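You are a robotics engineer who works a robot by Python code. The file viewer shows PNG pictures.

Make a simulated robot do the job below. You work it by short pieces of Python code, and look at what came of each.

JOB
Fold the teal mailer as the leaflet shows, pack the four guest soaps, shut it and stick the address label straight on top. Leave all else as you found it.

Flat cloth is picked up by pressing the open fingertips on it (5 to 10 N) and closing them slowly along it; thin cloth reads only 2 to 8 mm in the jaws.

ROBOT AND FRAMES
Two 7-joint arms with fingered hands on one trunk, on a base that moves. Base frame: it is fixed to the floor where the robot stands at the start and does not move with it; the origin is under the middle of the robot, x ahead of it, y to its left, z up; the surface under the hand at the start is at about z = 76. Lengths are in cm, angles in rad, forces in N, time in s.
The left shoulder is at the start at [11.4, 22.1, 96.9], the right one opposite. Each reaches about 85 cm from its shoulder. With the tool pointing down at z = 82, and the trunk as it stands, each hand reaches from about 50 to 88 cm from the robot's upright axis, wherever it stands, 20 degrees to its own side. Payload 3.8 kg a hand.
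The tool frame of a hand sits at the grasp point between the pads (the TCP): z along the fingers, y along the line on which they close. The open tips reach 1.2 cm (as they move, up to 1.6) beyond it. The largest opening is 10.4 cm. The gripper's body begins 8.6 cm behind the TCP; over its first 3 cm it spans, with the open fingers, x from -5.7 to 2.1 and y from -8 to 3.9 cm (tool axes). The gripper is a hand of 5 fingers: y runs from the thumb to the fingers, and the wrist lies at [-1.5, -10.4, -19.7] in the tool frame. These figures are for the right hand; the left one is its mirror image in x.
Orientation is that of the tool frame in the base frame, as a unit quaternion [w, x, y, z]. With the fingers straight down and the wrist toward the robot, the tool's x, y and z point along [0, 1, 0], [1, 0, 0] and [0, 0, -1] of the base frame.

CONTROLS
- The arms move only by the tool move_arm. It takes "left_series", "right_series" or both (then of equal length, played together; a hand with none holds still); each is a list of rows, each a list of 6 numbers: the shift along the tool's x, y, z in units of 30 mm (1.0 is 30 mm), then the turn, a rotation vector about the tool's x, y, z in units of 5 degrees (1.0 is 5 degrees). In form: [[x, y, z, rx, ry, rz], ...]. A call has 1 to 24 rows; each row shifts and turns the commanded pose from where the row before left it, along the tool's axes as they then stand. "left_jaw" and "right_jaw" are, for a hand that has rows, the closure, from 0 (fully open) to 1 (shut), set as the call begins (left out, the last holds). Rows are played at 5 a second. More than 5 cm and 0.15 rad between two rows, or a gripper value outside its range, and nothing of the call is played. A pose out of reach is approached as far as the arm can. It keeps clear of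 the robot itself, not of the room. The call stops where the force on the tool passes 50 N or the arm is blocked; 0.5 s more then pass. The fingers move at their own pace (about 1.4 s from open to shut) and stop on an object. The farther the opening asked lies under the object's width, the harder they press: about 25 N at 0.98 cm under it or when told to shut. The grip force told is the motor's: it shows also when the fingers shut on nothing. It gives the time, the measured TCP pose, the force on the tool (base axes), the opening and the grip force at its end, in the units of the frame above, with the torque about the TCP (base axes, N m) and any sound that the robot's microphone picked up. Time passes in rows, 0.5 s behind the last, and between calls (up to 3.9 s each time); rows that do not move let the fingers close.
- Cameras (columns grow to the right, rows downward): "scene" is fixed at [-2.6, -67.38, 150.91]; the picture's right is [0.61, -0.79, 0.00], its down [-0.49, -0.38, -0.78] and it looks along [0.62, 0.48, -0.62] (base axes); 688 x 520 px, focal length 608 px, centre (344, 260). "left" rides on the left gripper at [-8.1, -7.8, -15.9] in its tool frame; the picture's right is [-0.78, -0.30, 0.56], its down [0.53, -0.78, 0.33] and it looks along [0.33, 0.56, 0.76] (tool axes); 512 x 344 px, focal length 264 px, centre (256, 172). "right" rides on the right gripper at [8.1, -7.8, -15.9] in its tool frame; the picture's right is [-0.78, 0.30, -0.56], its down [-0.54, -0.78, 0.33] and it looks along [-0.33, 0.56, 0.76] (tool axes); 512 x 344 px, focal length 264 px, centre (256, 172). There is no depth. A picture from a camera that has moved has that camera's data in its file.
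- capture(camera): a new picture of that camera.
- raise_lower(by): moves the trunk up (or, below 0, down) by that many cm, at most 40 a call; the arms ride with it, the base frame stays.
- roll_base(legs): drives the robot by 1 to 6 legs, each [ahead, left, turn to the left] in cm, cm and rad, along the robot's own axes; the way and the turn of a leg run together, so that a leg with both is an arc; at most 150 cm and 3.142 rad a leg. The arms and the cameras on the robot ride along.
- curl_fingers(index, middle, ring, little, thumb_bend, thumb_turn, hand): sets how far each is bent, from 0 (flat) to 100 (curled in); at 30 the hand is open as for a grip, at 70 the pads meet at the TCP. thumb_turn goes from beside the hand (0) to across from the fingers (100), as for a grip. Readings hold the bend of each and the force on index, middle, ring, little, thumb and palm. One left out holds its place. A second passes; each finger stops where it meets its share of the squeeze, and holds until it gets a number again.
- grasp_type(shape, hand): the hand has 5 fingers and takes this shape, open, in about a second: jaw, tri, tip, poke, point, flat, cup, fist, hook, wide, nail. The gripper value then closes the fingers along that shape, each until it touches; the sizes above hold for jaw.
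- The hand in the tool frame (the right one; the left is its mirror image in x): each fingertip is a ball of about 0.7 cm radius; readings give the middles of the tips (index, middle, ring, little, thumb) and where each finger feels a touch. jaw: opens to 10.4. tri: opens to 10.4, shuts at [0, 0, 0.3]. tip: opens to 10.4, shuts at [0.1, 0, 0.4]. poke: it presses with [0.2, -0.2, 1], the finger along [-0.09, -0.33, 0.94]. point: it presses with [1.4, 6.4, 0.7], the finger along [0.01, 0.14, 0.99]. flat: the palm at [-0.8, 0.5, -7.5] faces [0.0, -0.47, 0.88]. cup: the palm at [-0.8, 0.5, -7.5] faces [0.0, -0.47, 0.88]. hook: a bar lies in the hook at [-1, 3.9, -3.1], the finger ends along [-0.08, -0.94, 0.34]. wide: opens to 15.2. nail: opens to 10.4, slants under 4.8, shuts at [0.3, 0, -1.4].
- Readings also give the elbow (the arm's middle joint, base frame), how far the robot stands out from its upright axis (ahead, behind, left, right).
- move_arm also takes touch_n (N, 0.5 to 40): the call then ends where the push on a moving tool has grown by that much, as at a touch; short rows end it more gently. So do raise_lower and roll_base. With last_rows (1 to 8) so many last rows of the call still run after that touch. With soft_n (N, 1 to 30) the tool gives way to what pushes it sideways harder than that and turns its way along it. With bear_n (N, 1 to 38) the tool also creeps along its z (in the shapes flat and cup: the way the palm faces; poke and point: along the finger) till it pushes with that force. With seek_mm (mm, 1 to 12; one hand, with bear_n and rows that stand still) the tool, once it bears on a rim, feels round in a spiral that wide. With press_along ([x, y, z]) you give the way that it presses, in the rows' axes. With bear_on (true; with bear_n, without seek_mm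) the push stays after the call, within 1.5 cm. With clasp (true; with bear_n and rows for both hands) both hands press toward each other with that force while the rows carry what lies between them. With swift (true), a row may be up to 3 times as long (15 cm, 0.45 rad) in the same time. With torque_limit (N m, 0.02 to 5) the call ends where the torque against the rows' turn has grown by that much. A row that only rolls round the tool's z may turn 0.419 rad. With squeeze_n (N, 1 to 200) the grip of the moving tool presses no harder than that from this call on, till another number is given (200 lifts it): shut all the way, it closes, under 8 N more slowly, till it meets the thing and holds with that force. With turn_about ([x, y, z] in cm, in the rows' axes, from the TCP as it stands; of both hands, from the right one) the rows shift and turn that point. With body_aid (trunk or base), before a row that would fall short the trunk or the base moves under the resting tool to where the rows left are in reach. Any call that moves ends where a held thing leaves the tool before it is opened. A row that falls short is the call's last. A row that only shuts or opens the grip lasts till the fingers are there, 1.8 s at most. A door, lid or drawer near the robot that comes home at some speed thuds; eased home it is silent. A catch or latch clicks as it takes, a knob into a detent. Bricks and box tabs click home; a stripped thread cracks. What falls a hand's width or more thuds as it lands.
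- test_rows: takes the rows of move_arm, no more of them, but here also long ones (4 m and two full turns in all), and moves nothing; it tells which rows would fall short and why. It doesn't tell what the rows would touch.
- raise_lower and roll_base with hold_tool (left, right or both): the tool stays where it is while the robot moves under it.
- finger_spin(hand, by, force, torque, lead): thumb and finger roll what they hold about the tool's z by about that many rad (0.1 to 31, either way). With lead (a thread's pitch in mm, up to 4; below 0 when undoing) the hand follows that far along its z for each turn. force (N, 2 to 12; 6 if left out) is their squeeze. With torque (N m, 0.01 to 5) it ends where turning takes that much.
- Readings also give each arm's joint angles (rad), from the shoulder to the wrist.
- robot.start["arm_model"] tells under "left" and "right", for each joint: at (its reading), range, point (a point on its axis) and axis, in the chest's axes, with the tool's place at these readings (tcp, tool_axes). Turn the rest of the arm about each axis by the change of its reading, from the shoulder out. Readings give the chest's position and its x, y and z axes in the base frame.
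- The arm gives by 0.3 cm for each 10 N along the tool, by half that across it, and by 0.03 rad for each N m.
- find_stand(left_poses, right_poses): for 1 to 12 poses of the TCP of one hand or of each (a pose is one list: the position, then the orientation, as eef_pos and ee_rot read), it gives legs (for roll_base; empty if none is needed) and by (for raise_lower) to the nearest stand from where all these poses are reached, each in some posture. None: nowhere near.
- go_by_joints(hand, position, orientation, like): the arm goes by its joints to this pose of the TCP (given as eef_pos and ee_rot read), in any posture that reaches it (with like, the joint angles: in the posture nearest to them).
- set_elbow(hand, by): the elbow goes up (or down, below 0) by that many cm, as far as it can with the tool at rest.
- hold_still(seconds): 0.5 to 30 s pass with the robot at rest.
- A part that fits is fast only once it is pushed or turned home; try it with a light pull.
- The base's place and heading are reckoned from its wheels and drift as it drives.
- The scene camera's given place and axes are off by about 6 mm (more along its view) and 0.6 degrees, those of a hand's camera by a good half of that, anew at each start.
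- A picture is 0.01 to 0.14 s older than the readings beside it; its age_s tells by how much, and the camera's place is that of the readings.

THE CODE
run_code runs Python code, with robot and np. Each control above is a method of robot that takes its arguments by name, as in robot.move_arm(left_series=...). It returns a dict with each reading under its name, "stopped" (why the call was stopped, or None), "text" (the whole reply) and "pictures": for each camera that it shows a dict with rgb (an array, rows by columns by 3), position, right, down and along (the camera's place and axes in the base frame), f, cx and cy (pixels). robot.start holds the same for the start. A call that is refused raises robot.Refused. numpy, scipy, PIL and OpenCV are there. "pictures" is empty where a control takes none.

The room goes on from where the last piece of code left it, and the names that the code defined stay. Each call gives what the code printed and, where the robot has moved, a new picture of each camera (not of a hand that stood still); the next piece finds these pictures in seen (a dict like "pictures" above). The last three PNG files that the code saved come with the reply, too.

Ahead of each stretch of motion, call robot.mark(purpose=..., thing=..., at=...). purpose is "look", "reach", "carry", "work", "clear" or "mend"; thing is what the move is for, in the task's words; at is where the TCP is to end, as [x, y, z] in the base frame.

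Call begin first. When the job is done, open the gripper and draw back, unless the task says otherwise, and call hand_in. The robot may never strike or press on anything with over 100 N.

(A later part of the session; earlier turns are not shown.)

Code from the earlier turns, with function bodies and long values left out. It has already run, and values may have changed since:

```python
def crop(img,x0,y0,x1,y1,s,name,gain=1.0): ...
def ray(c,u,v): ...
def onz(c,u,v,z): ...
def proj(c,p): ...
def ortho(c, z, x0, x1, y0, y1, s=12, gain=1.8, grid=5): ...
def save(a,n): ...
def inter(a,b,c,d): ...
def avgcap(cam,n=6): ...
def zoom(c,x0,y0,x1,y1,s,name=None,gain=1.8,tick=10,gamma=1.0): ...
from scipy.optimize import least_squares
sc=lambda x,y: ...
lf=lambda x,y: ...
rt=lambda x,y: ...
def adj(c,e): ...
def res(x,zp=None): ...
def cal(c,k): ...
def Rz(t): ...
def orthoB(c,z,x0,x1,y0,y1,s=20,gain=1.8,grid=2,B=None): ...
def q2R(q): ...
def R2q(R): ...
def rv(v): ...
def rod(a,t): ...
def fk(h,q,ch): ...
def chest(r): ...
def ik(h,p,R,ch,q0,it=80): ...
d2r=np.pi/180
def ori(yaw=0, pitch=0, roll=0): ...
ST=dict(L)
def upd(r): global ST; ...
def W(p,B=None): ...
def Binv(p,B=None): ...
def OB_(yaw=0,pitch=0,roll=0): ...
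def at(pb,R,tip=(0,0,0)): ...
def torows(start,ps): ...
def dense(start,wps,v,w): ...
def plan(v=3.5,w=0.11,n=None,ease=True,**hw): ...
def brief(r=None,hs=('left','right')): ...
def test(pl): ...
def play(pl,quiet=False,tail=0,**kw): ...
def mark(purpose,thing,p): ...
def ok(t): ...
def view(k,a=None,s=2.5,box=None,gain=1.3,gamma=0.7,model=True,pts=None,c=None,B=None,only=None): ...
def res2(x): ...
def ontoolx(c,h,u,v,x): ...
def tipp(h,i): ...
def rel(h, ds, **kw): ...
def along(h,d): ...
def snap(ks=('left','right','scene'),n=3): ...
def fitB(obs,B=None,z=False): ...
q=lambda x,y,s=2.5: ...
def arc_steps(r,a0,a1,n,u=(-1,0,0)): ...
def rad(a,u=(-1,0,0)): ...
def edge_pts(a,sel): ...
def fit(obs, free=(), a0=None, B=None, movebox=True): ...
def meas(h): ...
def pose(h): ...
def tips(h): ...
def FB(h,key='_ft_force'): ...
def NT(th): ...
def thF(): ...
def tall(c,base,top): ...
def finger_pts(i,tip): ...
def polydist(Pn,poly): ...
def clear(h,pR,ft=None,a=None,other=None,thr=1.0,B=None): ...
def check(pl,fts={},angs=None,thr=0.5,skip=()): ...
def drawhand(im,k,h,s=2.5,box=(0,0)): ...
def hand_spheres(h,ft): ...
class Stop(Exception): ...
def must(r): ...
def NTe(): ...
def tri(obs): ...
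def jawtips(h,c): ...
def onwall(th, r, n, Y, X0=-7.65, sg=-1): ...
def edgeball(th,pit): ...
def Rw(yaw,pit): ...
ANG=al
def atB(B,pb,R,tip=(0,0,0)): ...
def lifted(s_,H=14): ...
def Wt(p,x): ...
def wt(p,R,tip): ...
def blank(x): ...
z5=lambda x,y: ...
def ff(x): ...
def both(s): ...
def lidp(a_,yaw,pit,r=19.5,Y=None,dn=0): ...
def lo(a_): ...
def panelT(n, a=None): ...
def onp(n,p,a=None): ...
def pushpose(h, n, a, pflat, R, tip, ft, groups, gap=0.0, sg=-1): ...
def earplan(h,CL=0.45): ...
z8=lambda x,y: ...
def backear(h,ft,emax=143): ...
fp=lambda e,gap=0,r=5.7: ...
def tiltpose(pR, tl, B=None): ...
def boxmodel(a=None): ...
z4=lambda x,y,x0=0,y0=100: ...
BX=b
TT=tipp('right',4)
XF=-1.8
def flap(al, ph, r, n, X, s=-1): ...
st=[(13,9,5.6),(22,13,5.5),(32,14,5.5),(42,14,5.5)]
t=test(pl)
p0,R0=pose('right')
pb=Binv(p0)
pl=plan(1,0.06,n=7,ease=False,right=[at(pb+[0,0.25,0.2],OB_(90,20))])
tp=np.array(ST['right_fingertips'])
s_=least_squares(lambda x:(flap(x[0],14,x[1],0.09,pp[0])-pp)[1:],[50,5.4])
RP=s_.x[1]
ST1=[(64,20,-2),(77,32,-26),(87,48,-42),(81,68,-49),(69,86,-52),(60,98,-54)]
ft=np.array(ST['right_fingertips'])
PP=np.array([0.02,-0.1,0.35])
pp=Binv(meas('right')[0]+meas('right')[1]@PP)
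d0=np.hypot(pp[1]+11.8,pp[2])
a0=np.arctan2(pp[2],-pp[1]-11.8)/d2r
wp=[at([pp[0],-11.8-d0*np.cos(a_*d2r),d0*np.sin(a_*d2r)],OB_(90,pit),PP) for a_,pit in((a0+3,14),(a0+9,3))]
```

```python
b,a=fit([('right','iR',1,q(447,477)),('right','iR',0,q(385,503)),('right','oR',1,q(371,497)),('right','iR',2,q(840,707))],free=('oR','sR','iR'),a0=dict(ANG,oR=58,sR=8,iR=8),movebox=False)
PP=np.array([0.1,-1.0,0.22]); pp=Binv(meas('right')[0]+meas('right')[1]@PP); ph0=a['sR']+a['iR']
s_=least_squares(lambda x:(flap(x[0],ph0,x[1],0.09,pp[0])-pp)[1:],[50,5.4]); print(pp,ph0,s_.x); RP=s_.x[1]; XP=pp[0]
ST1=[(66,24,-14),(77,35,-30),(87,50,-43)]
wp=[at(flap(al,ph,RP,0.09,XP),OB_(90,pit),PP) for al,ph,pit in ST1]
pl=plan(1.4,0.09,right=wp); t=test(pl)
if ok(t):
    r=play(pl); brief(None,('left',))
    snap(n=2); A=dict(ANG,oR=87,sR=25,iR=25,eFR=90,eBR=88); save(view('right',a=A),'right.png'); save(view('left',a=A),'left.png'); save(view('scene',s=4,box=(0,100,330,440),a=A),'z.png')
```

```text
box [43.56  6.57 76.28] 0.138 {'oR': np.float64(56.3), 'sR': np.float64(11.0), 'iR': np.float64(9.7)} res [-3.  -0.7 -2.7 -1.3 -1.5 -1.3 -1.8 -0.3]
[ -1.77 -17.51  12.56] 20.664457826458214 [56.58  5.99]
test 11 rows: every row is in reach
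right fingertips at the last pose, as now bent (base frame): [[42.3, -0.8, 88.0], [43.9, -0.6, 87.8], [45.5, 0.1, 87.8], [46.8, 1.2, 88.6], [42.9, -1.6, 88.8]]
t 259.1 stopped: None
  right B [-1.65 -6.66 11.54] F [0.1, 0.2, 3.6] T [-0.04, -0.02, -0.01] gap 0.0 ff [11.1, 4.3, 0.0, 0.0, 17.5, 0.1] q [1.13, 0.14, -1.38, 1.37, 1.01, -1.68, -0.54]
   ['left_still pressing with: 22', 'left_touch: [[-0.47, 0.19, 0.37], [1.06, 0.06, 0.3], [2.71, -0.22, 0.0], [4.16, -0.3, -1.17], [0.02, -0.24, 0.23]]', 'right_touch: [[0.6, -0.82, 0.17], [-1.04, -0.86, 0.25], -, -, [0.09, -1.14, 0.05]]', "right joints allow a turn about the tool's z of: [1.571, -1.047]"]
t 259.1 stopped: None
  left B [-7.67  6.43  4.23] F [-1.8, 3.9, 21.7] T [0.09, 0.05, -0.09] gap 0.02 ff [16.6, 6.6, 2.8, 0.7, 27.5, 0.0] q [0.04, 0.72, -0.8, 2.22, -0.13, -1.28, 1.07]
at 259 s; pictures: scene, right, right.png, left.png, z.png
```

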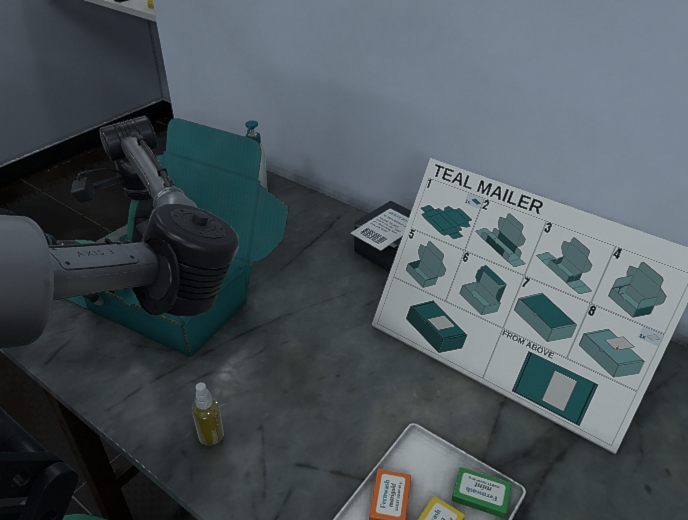

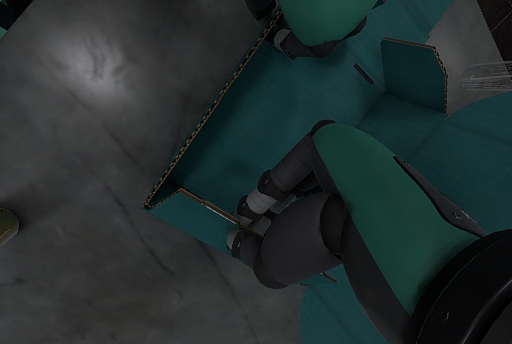

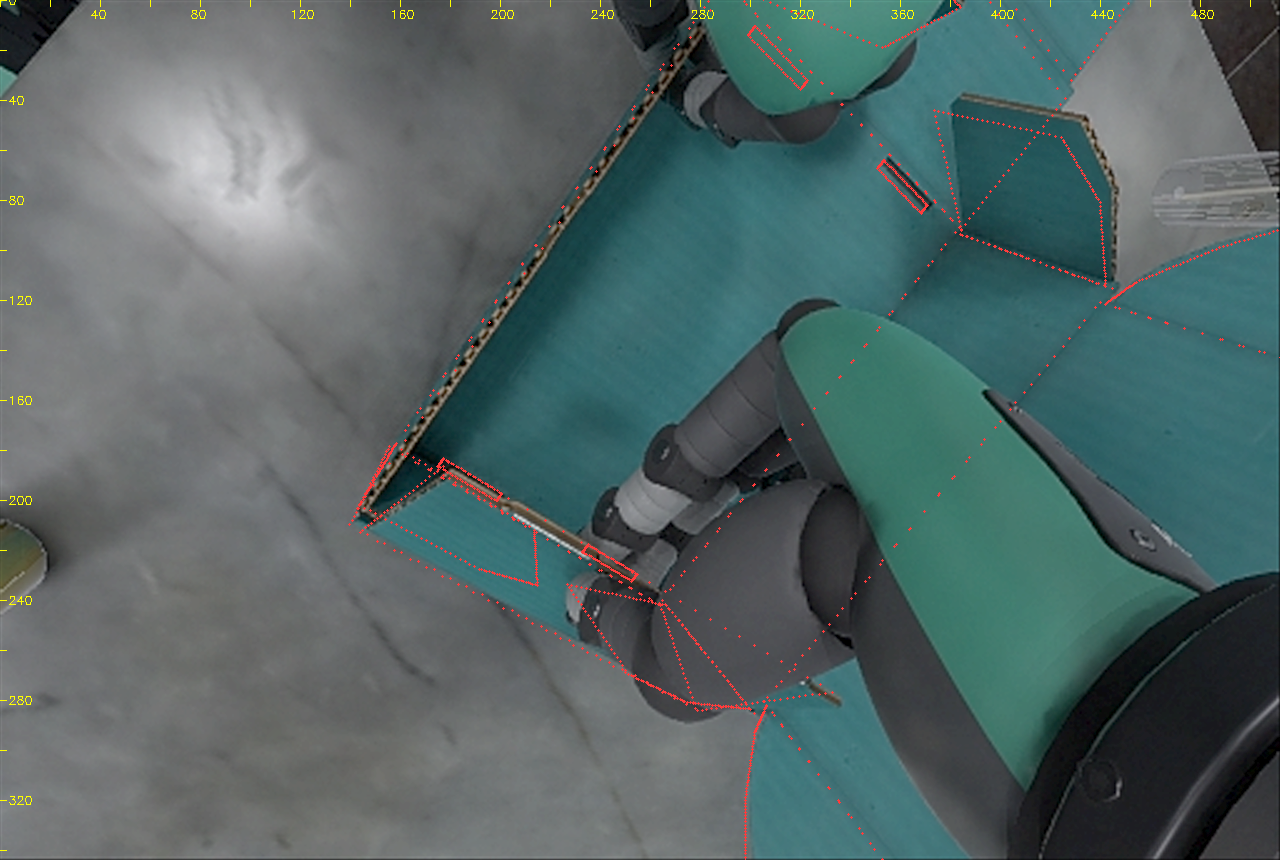

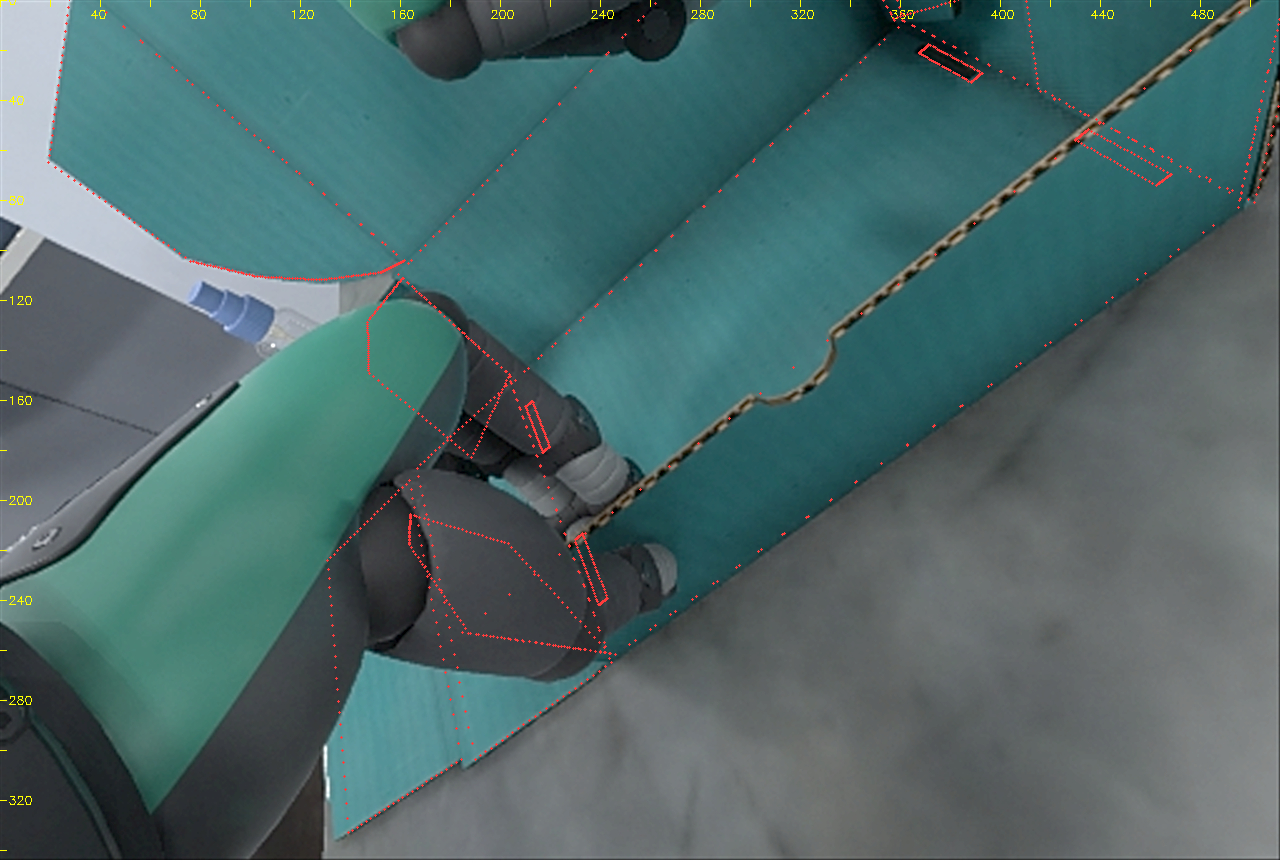

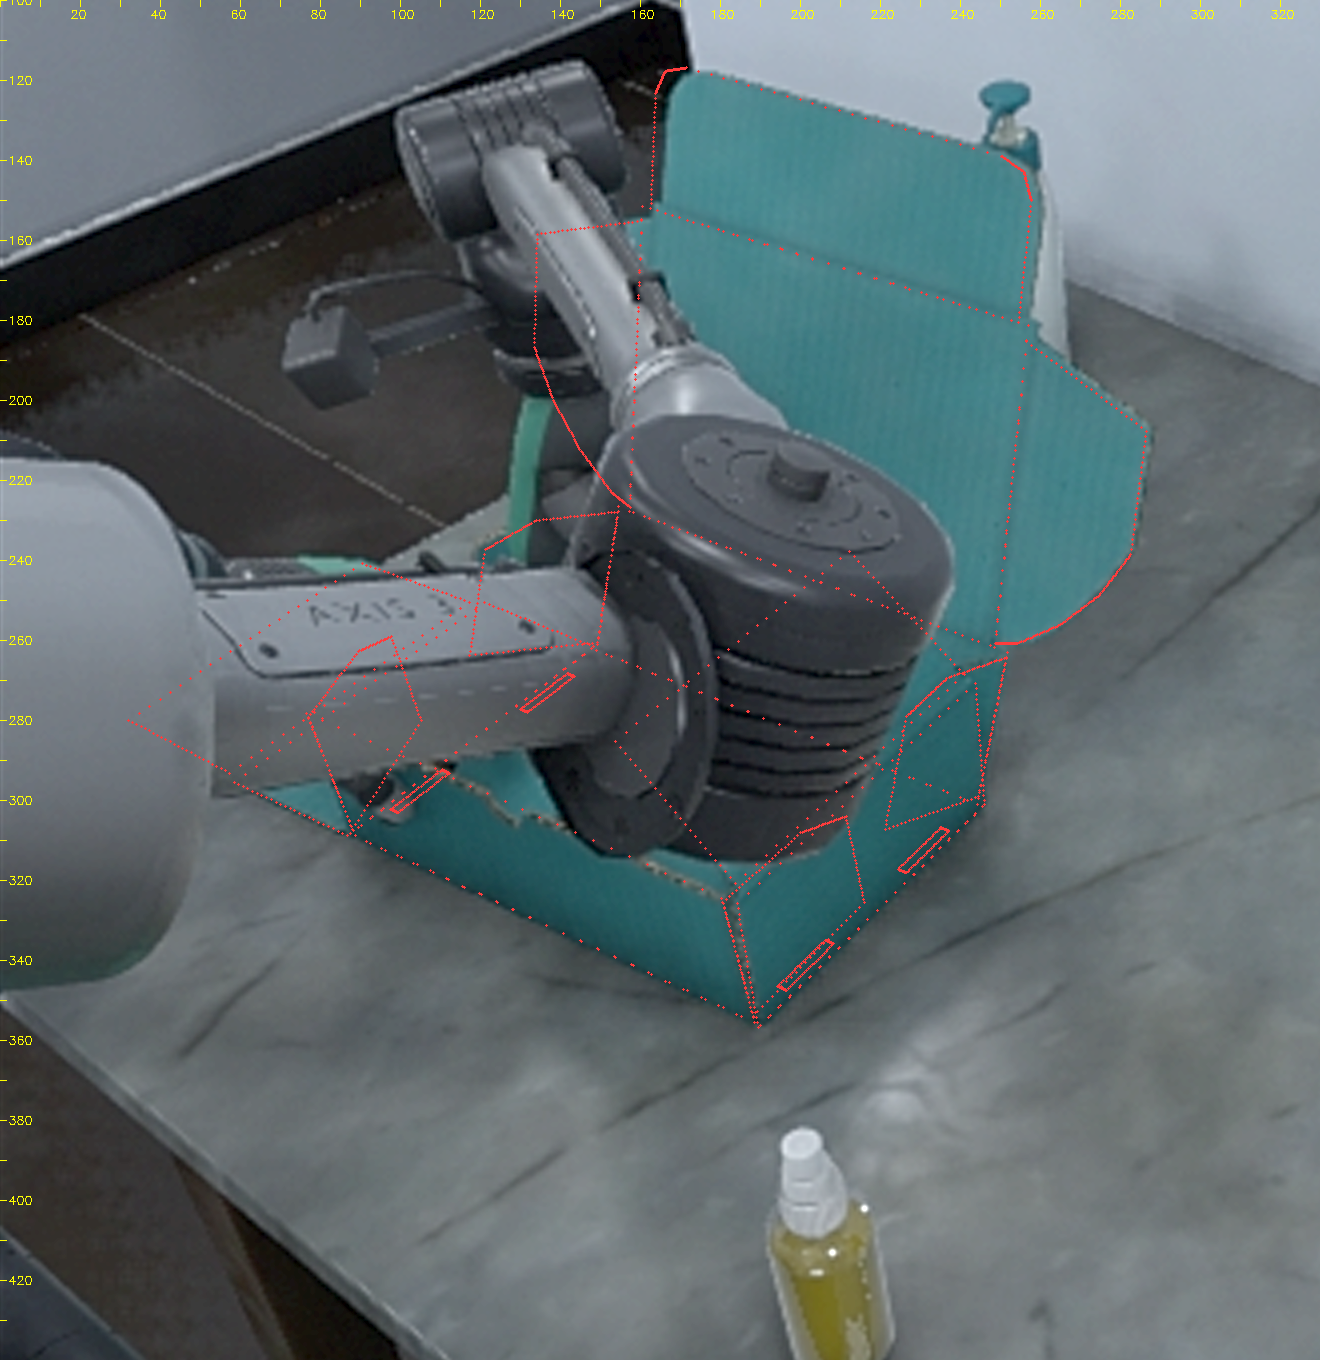

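```python
ST2=[(82,68,-50),(70,87,-54),(60,100,-56)]
wp=[at(flap(al,ph,RP,0.09,XP),OB_(90,pit),PP) for al,ph,pit in ST2]
pl=plan(1.2,0.09,right=wp); t=test(pl)
if ok(t):
    r=must(play(pl)); snap(('right',),1); save(view('right',a=dict(ANG,oR=60,sR=50,iR=50,eFR=88,eBR=80)),'a.png')
    wp=[at(flap(al,ph,RP,0.09,XP),OB_(90,pit),PP) for al,ph,pit in [(54,75,-34),(49,46,-5)]]
    r=play(plan(1.8,0.11,right=wp)); snap(n=2); A=dict(ANG,oR=49,sR=23,iR=23,eFR=86,eBR=75); save(view('right',a=A),'right.png'); save(view('scene',s=4,box=(0,100,330,440),a=A),'z.png')
```

```text
test 5 rows: every row is in reach
right fingertips at the last pose, as now bent (base frame): [[42.5, -2.9, 84.9], [44.1, -2.6, 84.8], [45.7, -2.1, 84.7], [47.1, -0.8, 85.3], [43.1, -3.5, 85.9]]
t 260.5 stopped: None
  right B [-1.55 -8.81  8.51] F [0.2, 0.2, 3.9] T [-0.07, -0.01, 0.01] gap 0.0 ff [10.3, 4.4, 0.0, 0.0, 18.5, 0.0] q [1.12, 0.04, -1.5, 1.2, 0.92, -1.72, -0.54]
   ['left_still pressing with: 22', 'left_touch: [[-0.45, 0.21, 0.4], [1.07, -0.01, 0.34], [2.69, -0.2, -0.01], [4.17, -0.27, -1.2], [-0.02, -0.17, 0.13]]', 'right_touch: [[0.61, -0.74, 0.05], [-0.93, -0.77, 0.15], -, -, [0.09, -1.12, 0.21]]', "right joints allow a turn about the tool's z of: [1.222, -0.698]"]
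t 263.5 stopped: None
  right B [ -1.76 -15.53  12.07] F [1.4, 0.4, -0.4] T [0.03, 0.01, 0.03] gap 0.0 ff [11.8, 5.0, 0.0, 0.0, 17.2, 0.1] q [0.87, 0.68, -1.01, 1.63, 1.48, -1.3, -1.0]
   ['left_still pressing with: 22', 'left_touch: [[-0.55, 0.24, 0.45], [1.11, 0.0, 0.38], [2.73, -0.15, -0.03], [4.22, -0.27, -1.16], [0.04, -0.21, 0.23]]', 'right_touch: [[0.48, -0.73, 0.18], [-0.97, -0.73, 0.3], -, -, [0.08, -1.0, 0.21]]', "right joints allow a turn about the tool's z of: [2.443, -2.269]"]
at 264 s; pictures: scene, right, a.png, right.png, z.png
```

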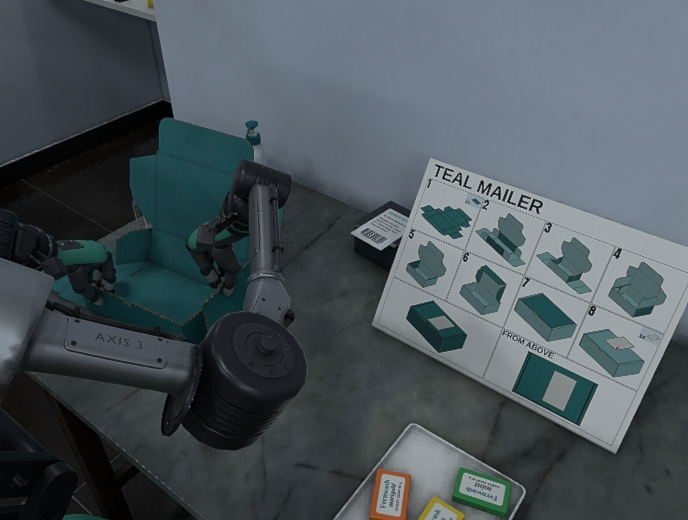

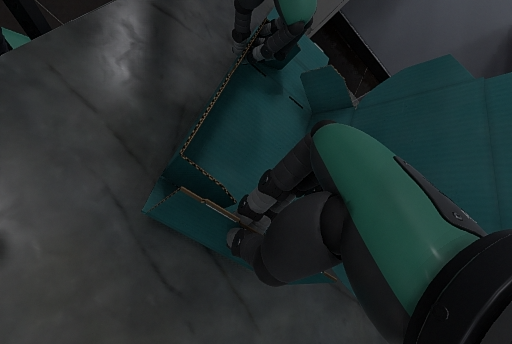

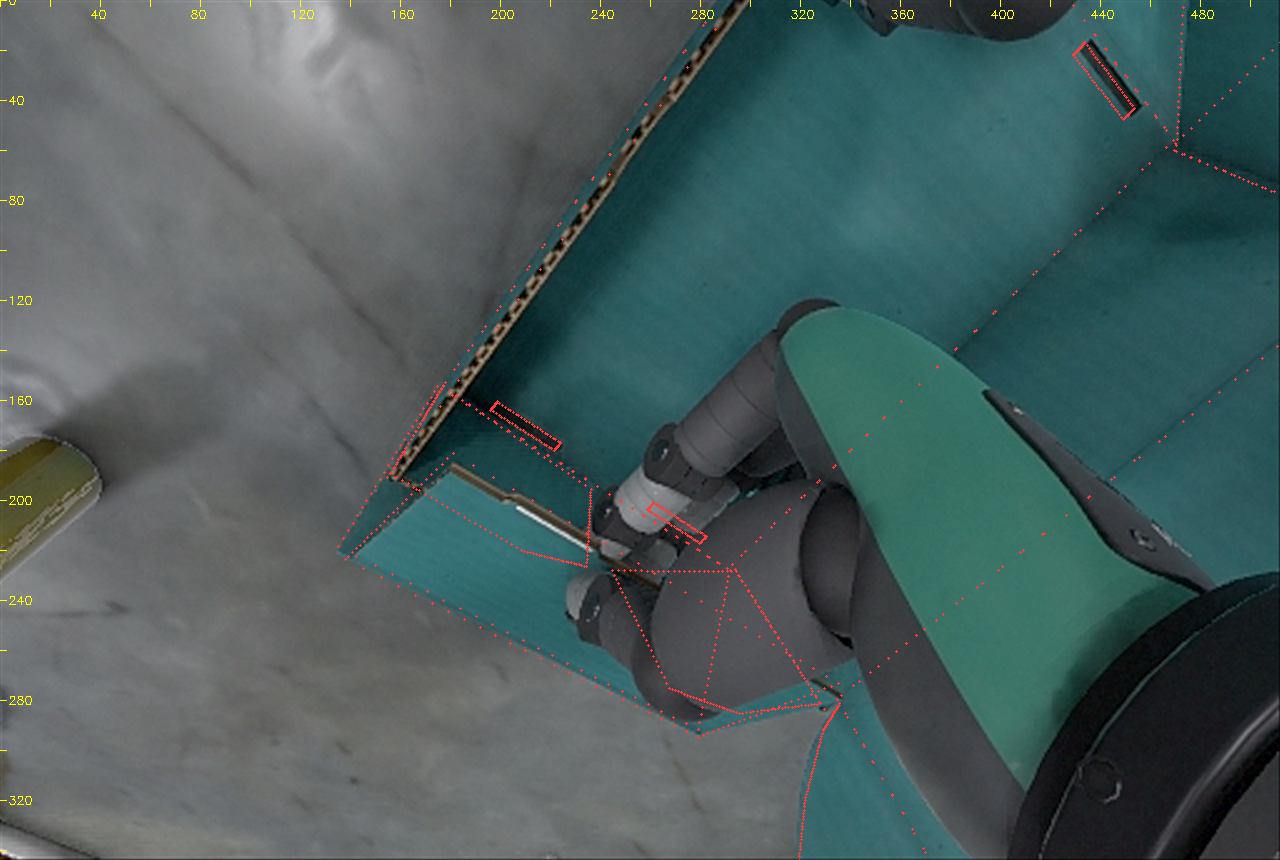

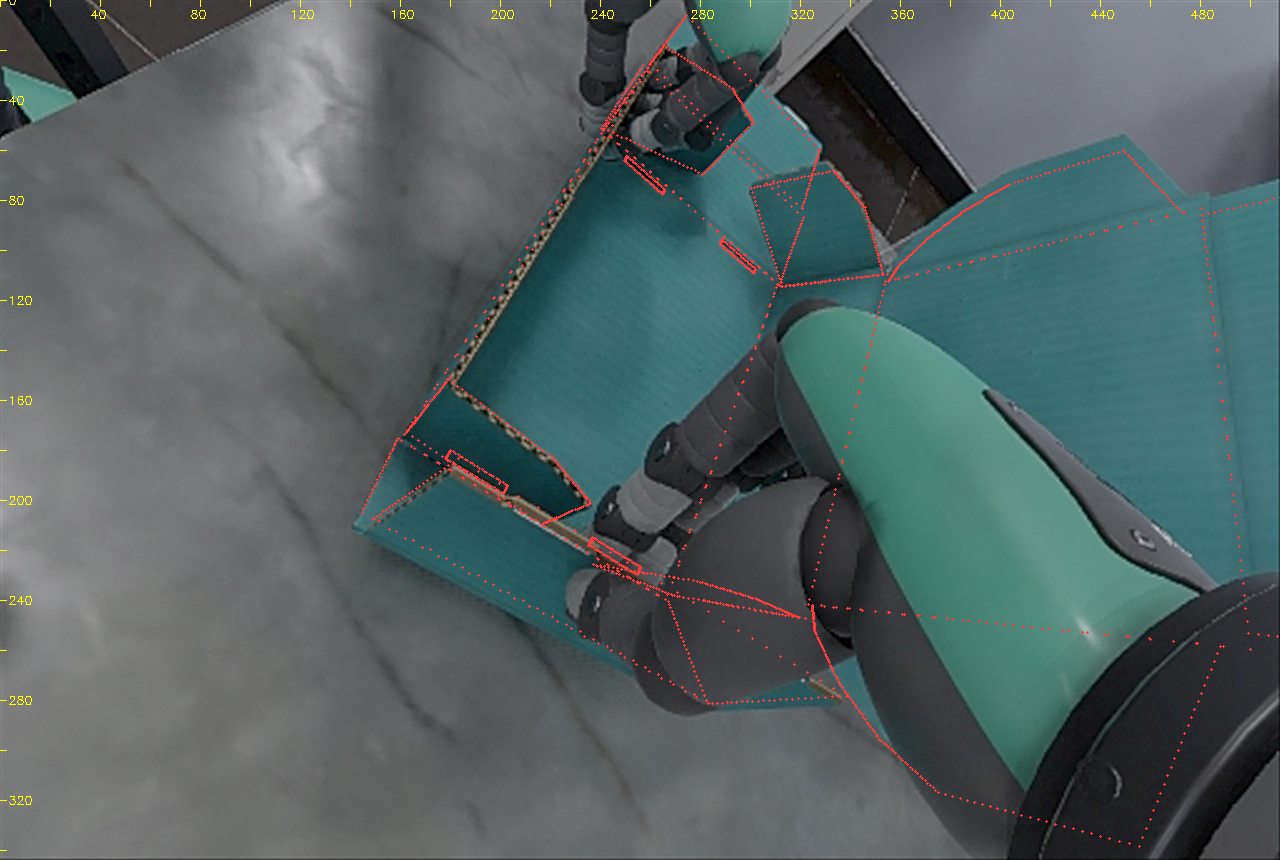

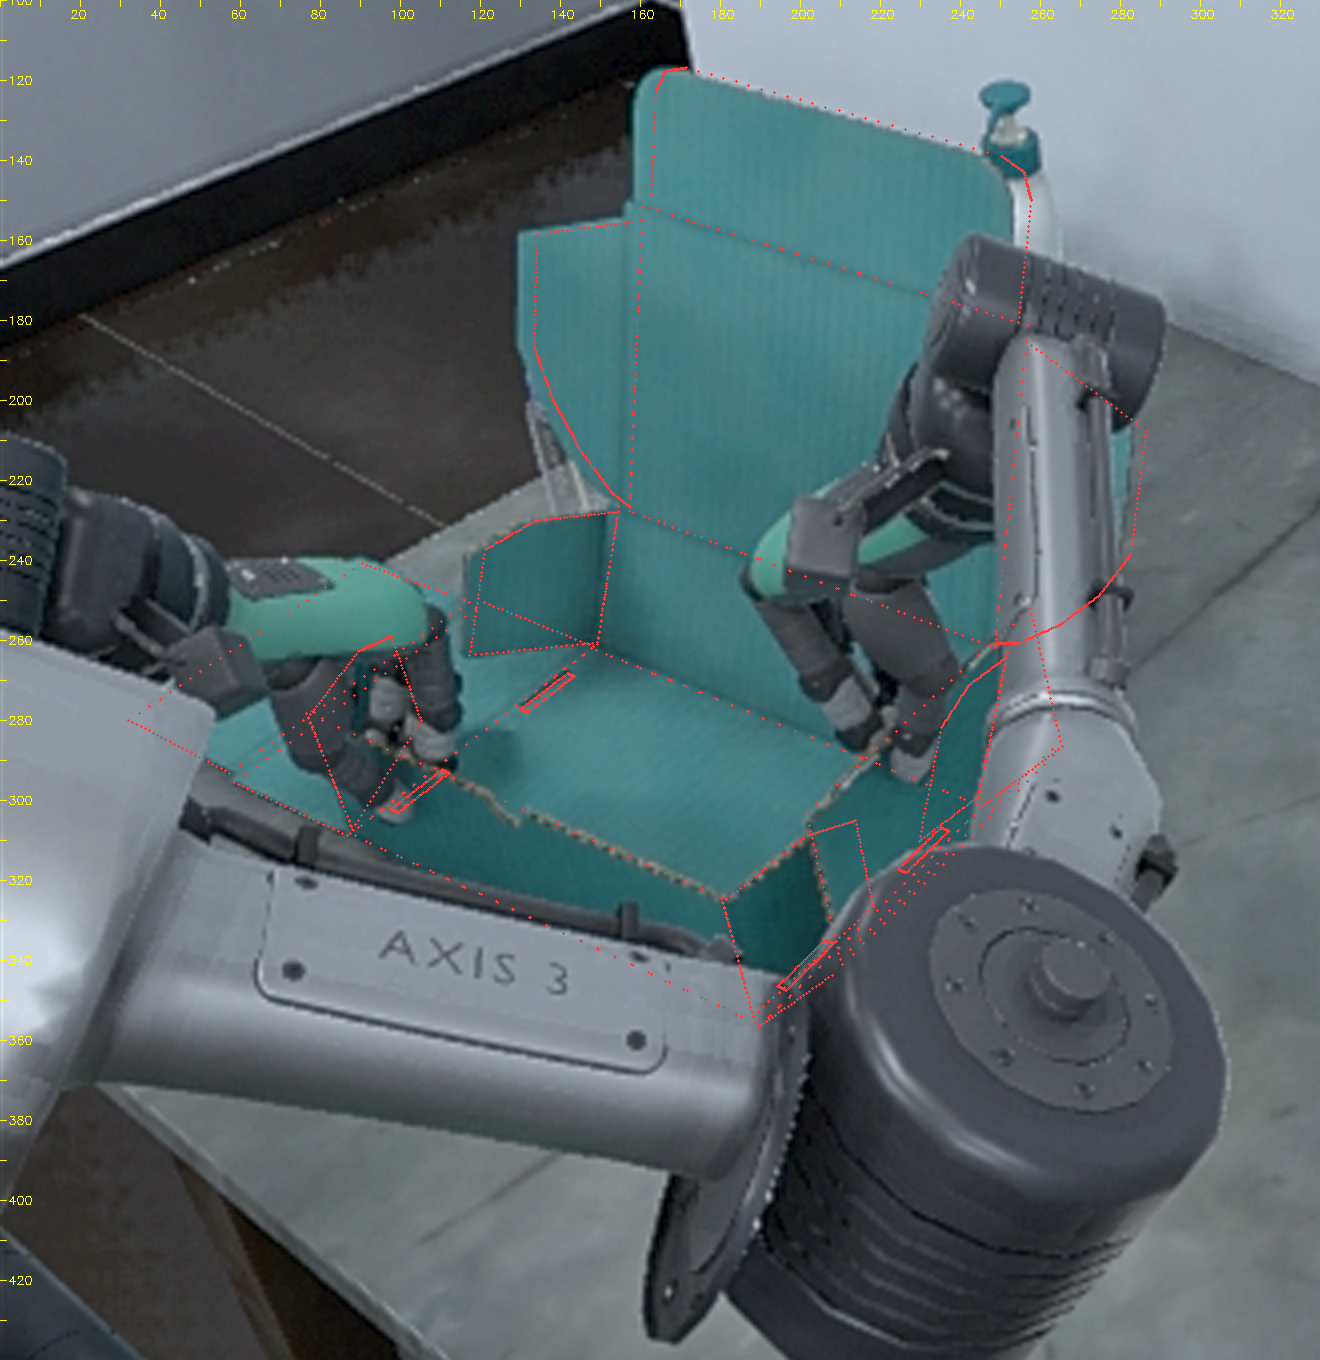

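```python
o=[('right','eBL',2,q(828,161)),('right','eBL',1,q(749,181)),('right','wL',5,q(1122,135)),('right','lid',3,q(884,272)),('scene','eBL',1,z4(466,650)),('scene','eBL',2,z4(463,556)),('scene','wL',5,z4(518,232)),('scene','eBL',4,z4(608,508)),('right','slotL1','c',q(739,254))]
b,a=fit(o,free=('B','lid','eBL'),movebox=False); ANG.update(a); ANG.update(oR=49,sR=23,iR=23,eFR=86,eBR=75)
def earhold(B_,e=None):
    a_=dict(ANG,B=B_); 
    if e: a_['eBL']=e
    T_=panelT('eBL',a_); p=(T_@np.r_[7.65+4.7,11.5+5.4,-0.09,1])[:3]
    # tool y = toward the inside (ear's inner normal), tool z = down the ear, turned 25 deg in its plane
    y=T_[:3,2]; dn=-T_[:3,0]; tp_=T_[:3,1]; z=dn*np.cos(24*d2r)-tp_*np.sin(24*d2r)
    R=Rz(BX['th'])@np.c_[np.cross(y,z),y,z]; return at(p,R,[0,-0.05,0.35]),a_
ch=chest(ST)
for B_,cl in((ANG['B'],0.55),(ANG['B'],1),(76,1),(86,1)):
    p,a_=earhold(B_); print(B_,np.round(Binv(p[0]),1),np.round(p[1][:,2],2),clear('left',p,jawtips('left',cl),a_,(meas('right'),None),thr=1.2),np.round(ik('left',*p,ch,ST['left_joint angles'])[1:3],2))
```

```text
box [43.56  6.57 76.28] 0.138 {'B': np.float64(66.9), 'lid': np.float64(7.4), 'eBL': np.float64(74.1)} res [-0.3 -0.6 -0.1  0.5 -0.1 -0.3 -0.3  1.3 -2.5  1.9  0.5 -0.5  0.7  0.8  0.6  1.1 -0.6  0.9]
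66.94412292437863 [ 4.7 13.1  6.7] [ 0.02 -0.11 -0.99] {} [0.   0.74]
66.94412292437863 [ 4.7 13.1  6.7] [ 0.02 -0.11 -0.99] {'f1t-eBL': -0.1, 'f0t-eBL': -0.1, 'f2t-eBL': -0.0, 'tht-eBL': 0.0, 'f3t-eBL': 0.5, 'f0-eBL': 1.2, 'f1-eBL': 1.2} [0.   0.74]
76 [ 3.7 13.1  6.2] [ 0.17 -0.09 -0.98] {'f1t-eBL': -0.1, 'f0t-eBL': -0.1, 'f2t-eBL': -0.0, 'tht-eBL': 0.0, 'f3t-eBL': 0.5, 'f0-eBL': 1.2, 'f1-eBL': 1.2} [0.   0.94]
86 [ 2.7 13.1  5.4] [ 0.34 -0.07 -0.94] {'f1t-eBL': -0.1, 'f0t-eBL': -0.1, 'f2t-eBL': -0.0, 'tht-eBL': 0.0, 'f3t-eBL': 0.5, 'f0-eBL': 1.2, 'f1-eBL': 1.2} [0.   0.84]
at 264 s; pictures: none, as the robot has not moved
```

```python
pE,_=earhold(ANG['B']); p0=Binv(meas('left')[0])
wp=[at(p0+[0,0,0.25],OB_(-6,2)),at(p0+[-0.3,0,2.0],OB_(-6,2)),at(p0+[0.3,0.6,5.9],OB_(-14,3)),at([-1.0,11.3,12.3],OB_(-50,5)),(pE[0]+[-0.3,0.3,4.2],pE[1]),pE]
pl=plan(2.6,0.125,left=wp); pl['left']=[wp[0],wp[0]]+pl['left'][1:]
ft=jawtips('left',0.55); check(pl,{'left':ft},dict(ANG,F=82),0.7); t=test(pl)
if ok(t):
    mark('reach','back left ear',pE[0]); r=must(play(pl,left_jaw=0.55)); brief(None,('right',))
    ANG['F']=82
    snap(n=2); save(view('left'),'left.png'); save(view('right'),'right.png')
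```

```text
check left {}
test 19 rows: every row is in reach
left fingertips at the last pose, as now bent (base frame): [[45.8, 19.6, 82.1], [47.3, 19.6, 82.2], [49.0, 19.6, 82.5], [50.5, 19.7, 83.7], [46.4, 20.8, 82.2]]
t 267.7 stopped: None
  left B [ 4.54 13.14  6.  ] F [1.3, -0.4, -0.7] T [-0.01, 0.04, -0.01] gap 4.62 ff [0.0, 0.0, 0.0, 0.1, 0.0, 0.0] q [0.7, 0.77, -0.82, 1.31, 1.73, -1.3, -1.53]
   ['right_touch: [[0.43, -0.71, 0.14], [-0.94, -0.73, 0.33], -, -, [0.09, -0.96, 0.15]]', "left joints allow a turn about the tool's z of: [1.745, -3.142]"]
t 267.7 stopped: None
  right B [ -1.74 -15.45  11.96] F [-0.1, -0.6, 0.0] T [-0.03, 0.01, -0.01] gap 0.0 ff [11.8, 5.1, 0.1, 0.1, 17.2, 0.1] q [0.87, 0.68, -1.01, 1.63, 1.47, -1.3, -1.0]
at 268 s; pictures: scene, left, left.png, right.png
```

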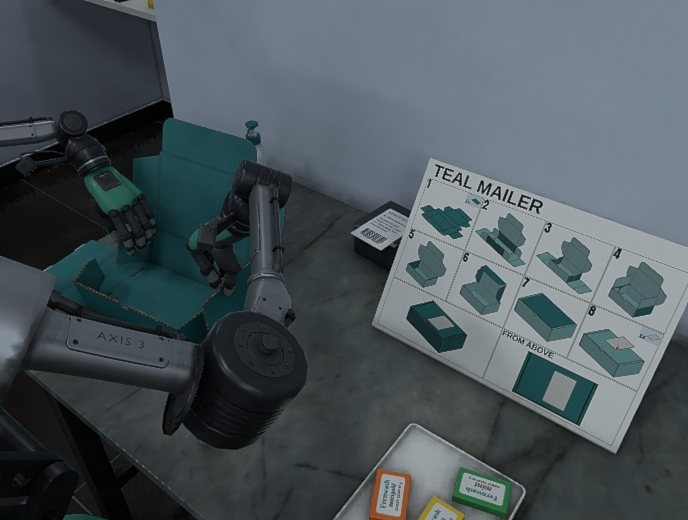

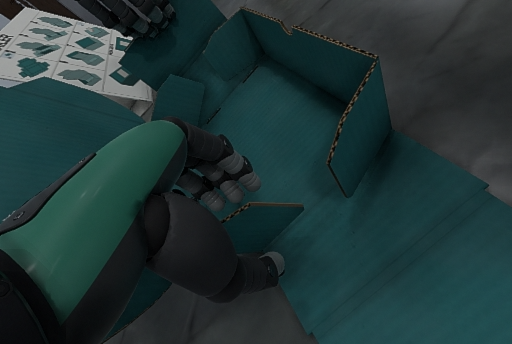

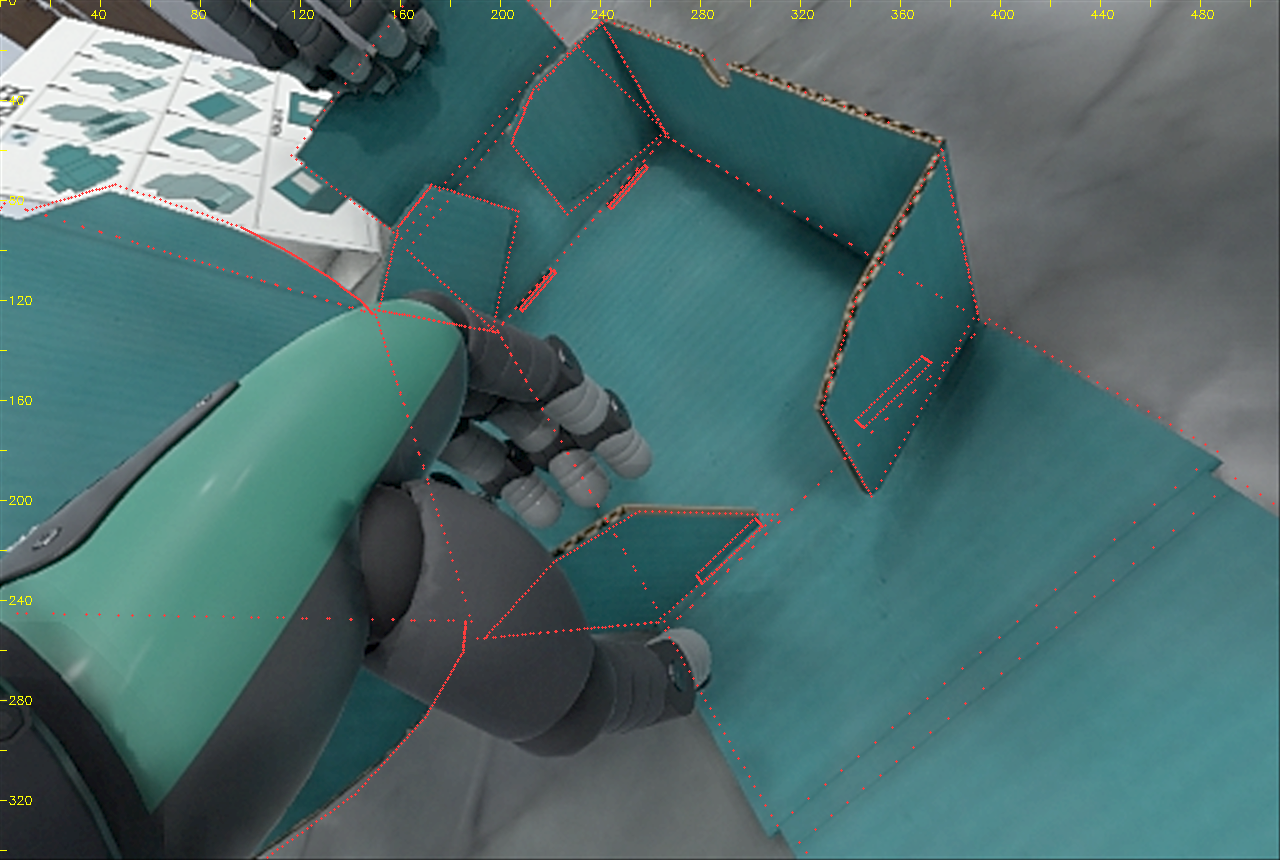

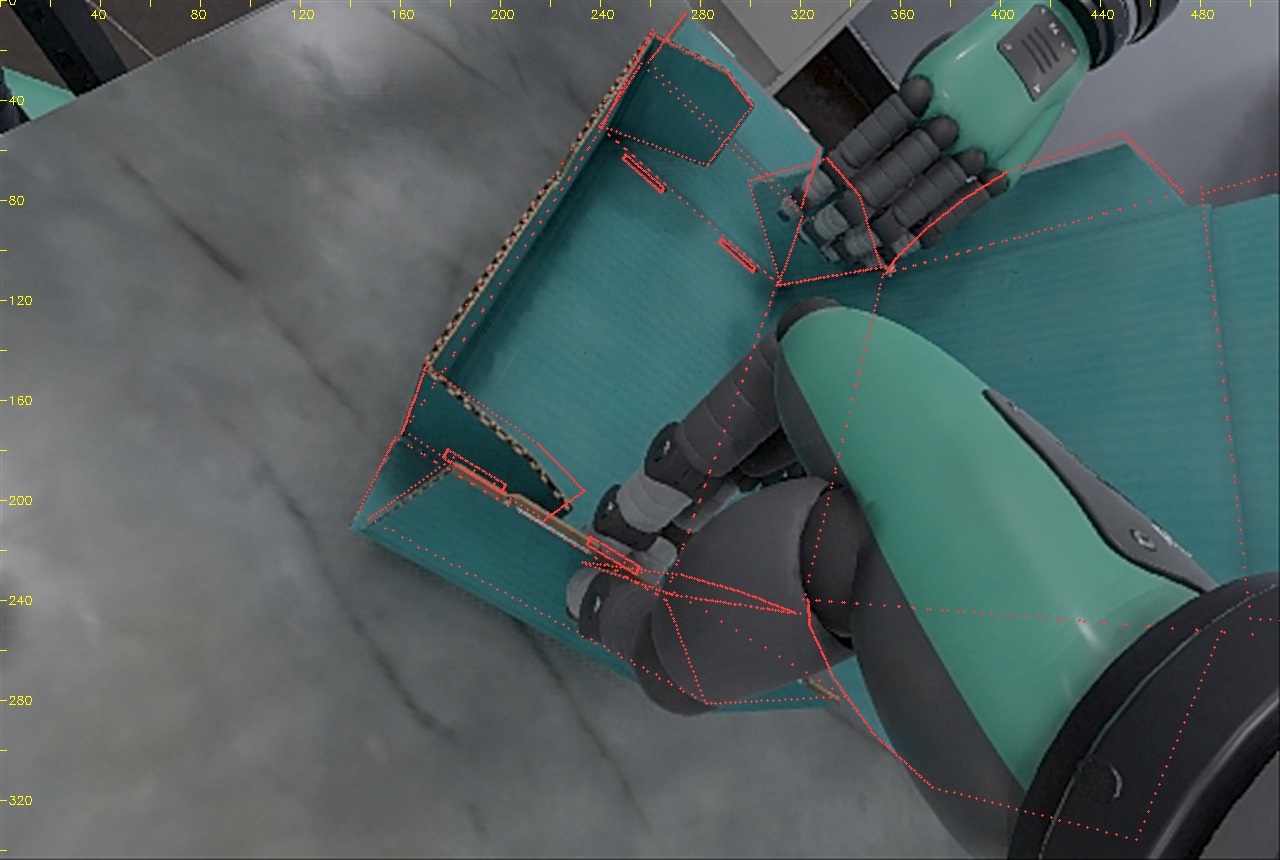

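```python
mark('work','back left ear',earhold(86)[0][0])
r=upd(robot.move_arm(left_series=[[0]*6]*7,left_jaw=1.0,squeeze_n=16)); brief(r,('left',)); print(tips('left'))
l0=pose('left'); dB=86.5-ANG['B']
wp=[tiltpose(l0,-dB*s_) for s_ in (0.33,0.66,1)]
r=play(plan(0.8,0.06,left=wp),tail=1); brief(None,('right',))
ANG.update(B=86.5,eBR=80,eFR=80)
snap(n=2); save(view('left'),'left.png'); save(view('right'),'right.png')
```

```text
t 271.2 stopped: None
  left B [ 4.5  13.1   6.13] F [-2.0, -1.5, 2.5] T [0.0, 0.04, -0.07] gap 0.0 ff [9.8, 3.2, 2.6, 0.8, 15.1, 0.1] q [0.7, 0.77, -0.82, 1.31, 1.73, -1.3, -1.52]
   ['left_mean force: [-0.1, -0.19, 0.61]', 'left_touch: [[-0.57, -0.14, 0.46], [1.13, -0.22, 0.41], [2.69, -0.14, 0.09], [4.06, -0.16, -0.91], [0.0, -0.47, 0.33]]', 'right_mean force: [-0.04, 0.09, -0.11]', 'right_touch: [[0.57, -0.72, 0.17], [-1.08, -0.78, 0.29], -, -, [0.05, -0.99, 0.26]]', "left joints allow a turn about the tool's z of: [1.745, -3.142]"]
[[ 3.82 12.99  5.8 ]
 [ 5.47 12.51  5.81]
 [ 6.97 12.11  6.16]
 [ 8.51 12.05  7.54]
 [ 4.74 14.02  5.8 ]]
t 273.0 stopped: None
  left B [ 2.59 13.11  4.91] F [-0.5, -0.6, 1.1] T [0.04, 0.03, -0.06] gap 0.0 ff [12.6, 2.7, 2.7, 0.0, 17.5, 0.1] q [0.44, 0.96, -0.76, 1.67, 1.61, -0.92, -1.6]
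   ['left_touch: [[-0.7, -0.19, 0.4], [1.08, -0.2, 0.38], [2.83, -0.23, 0.06], -, [-0.24, -0.49, 0.31]]', 'right_touch: [[0.61, -0.8, 0.2], [-0.97, -0.78, 0.31], -, -, [0.07, -1.06, 0.25]]', "left joints allow a turn about the tool's z of: [3.142, -1.92]"]
t 273.0 stopped: None
  right B [ -1.76 -15.45  11.96] F [0.4, 1.1, 0.5] T [0.01, -0.03, 0.03] gap 0.0 ff [12.1, 5.9, 0.0, 0.0, 17.6, 0.1] q [0.87, 0.68, -1.01, 1.63, 1.48, -1.3, -1.0]
at 273 s; pictures: scene, left, left.png, right.png
```

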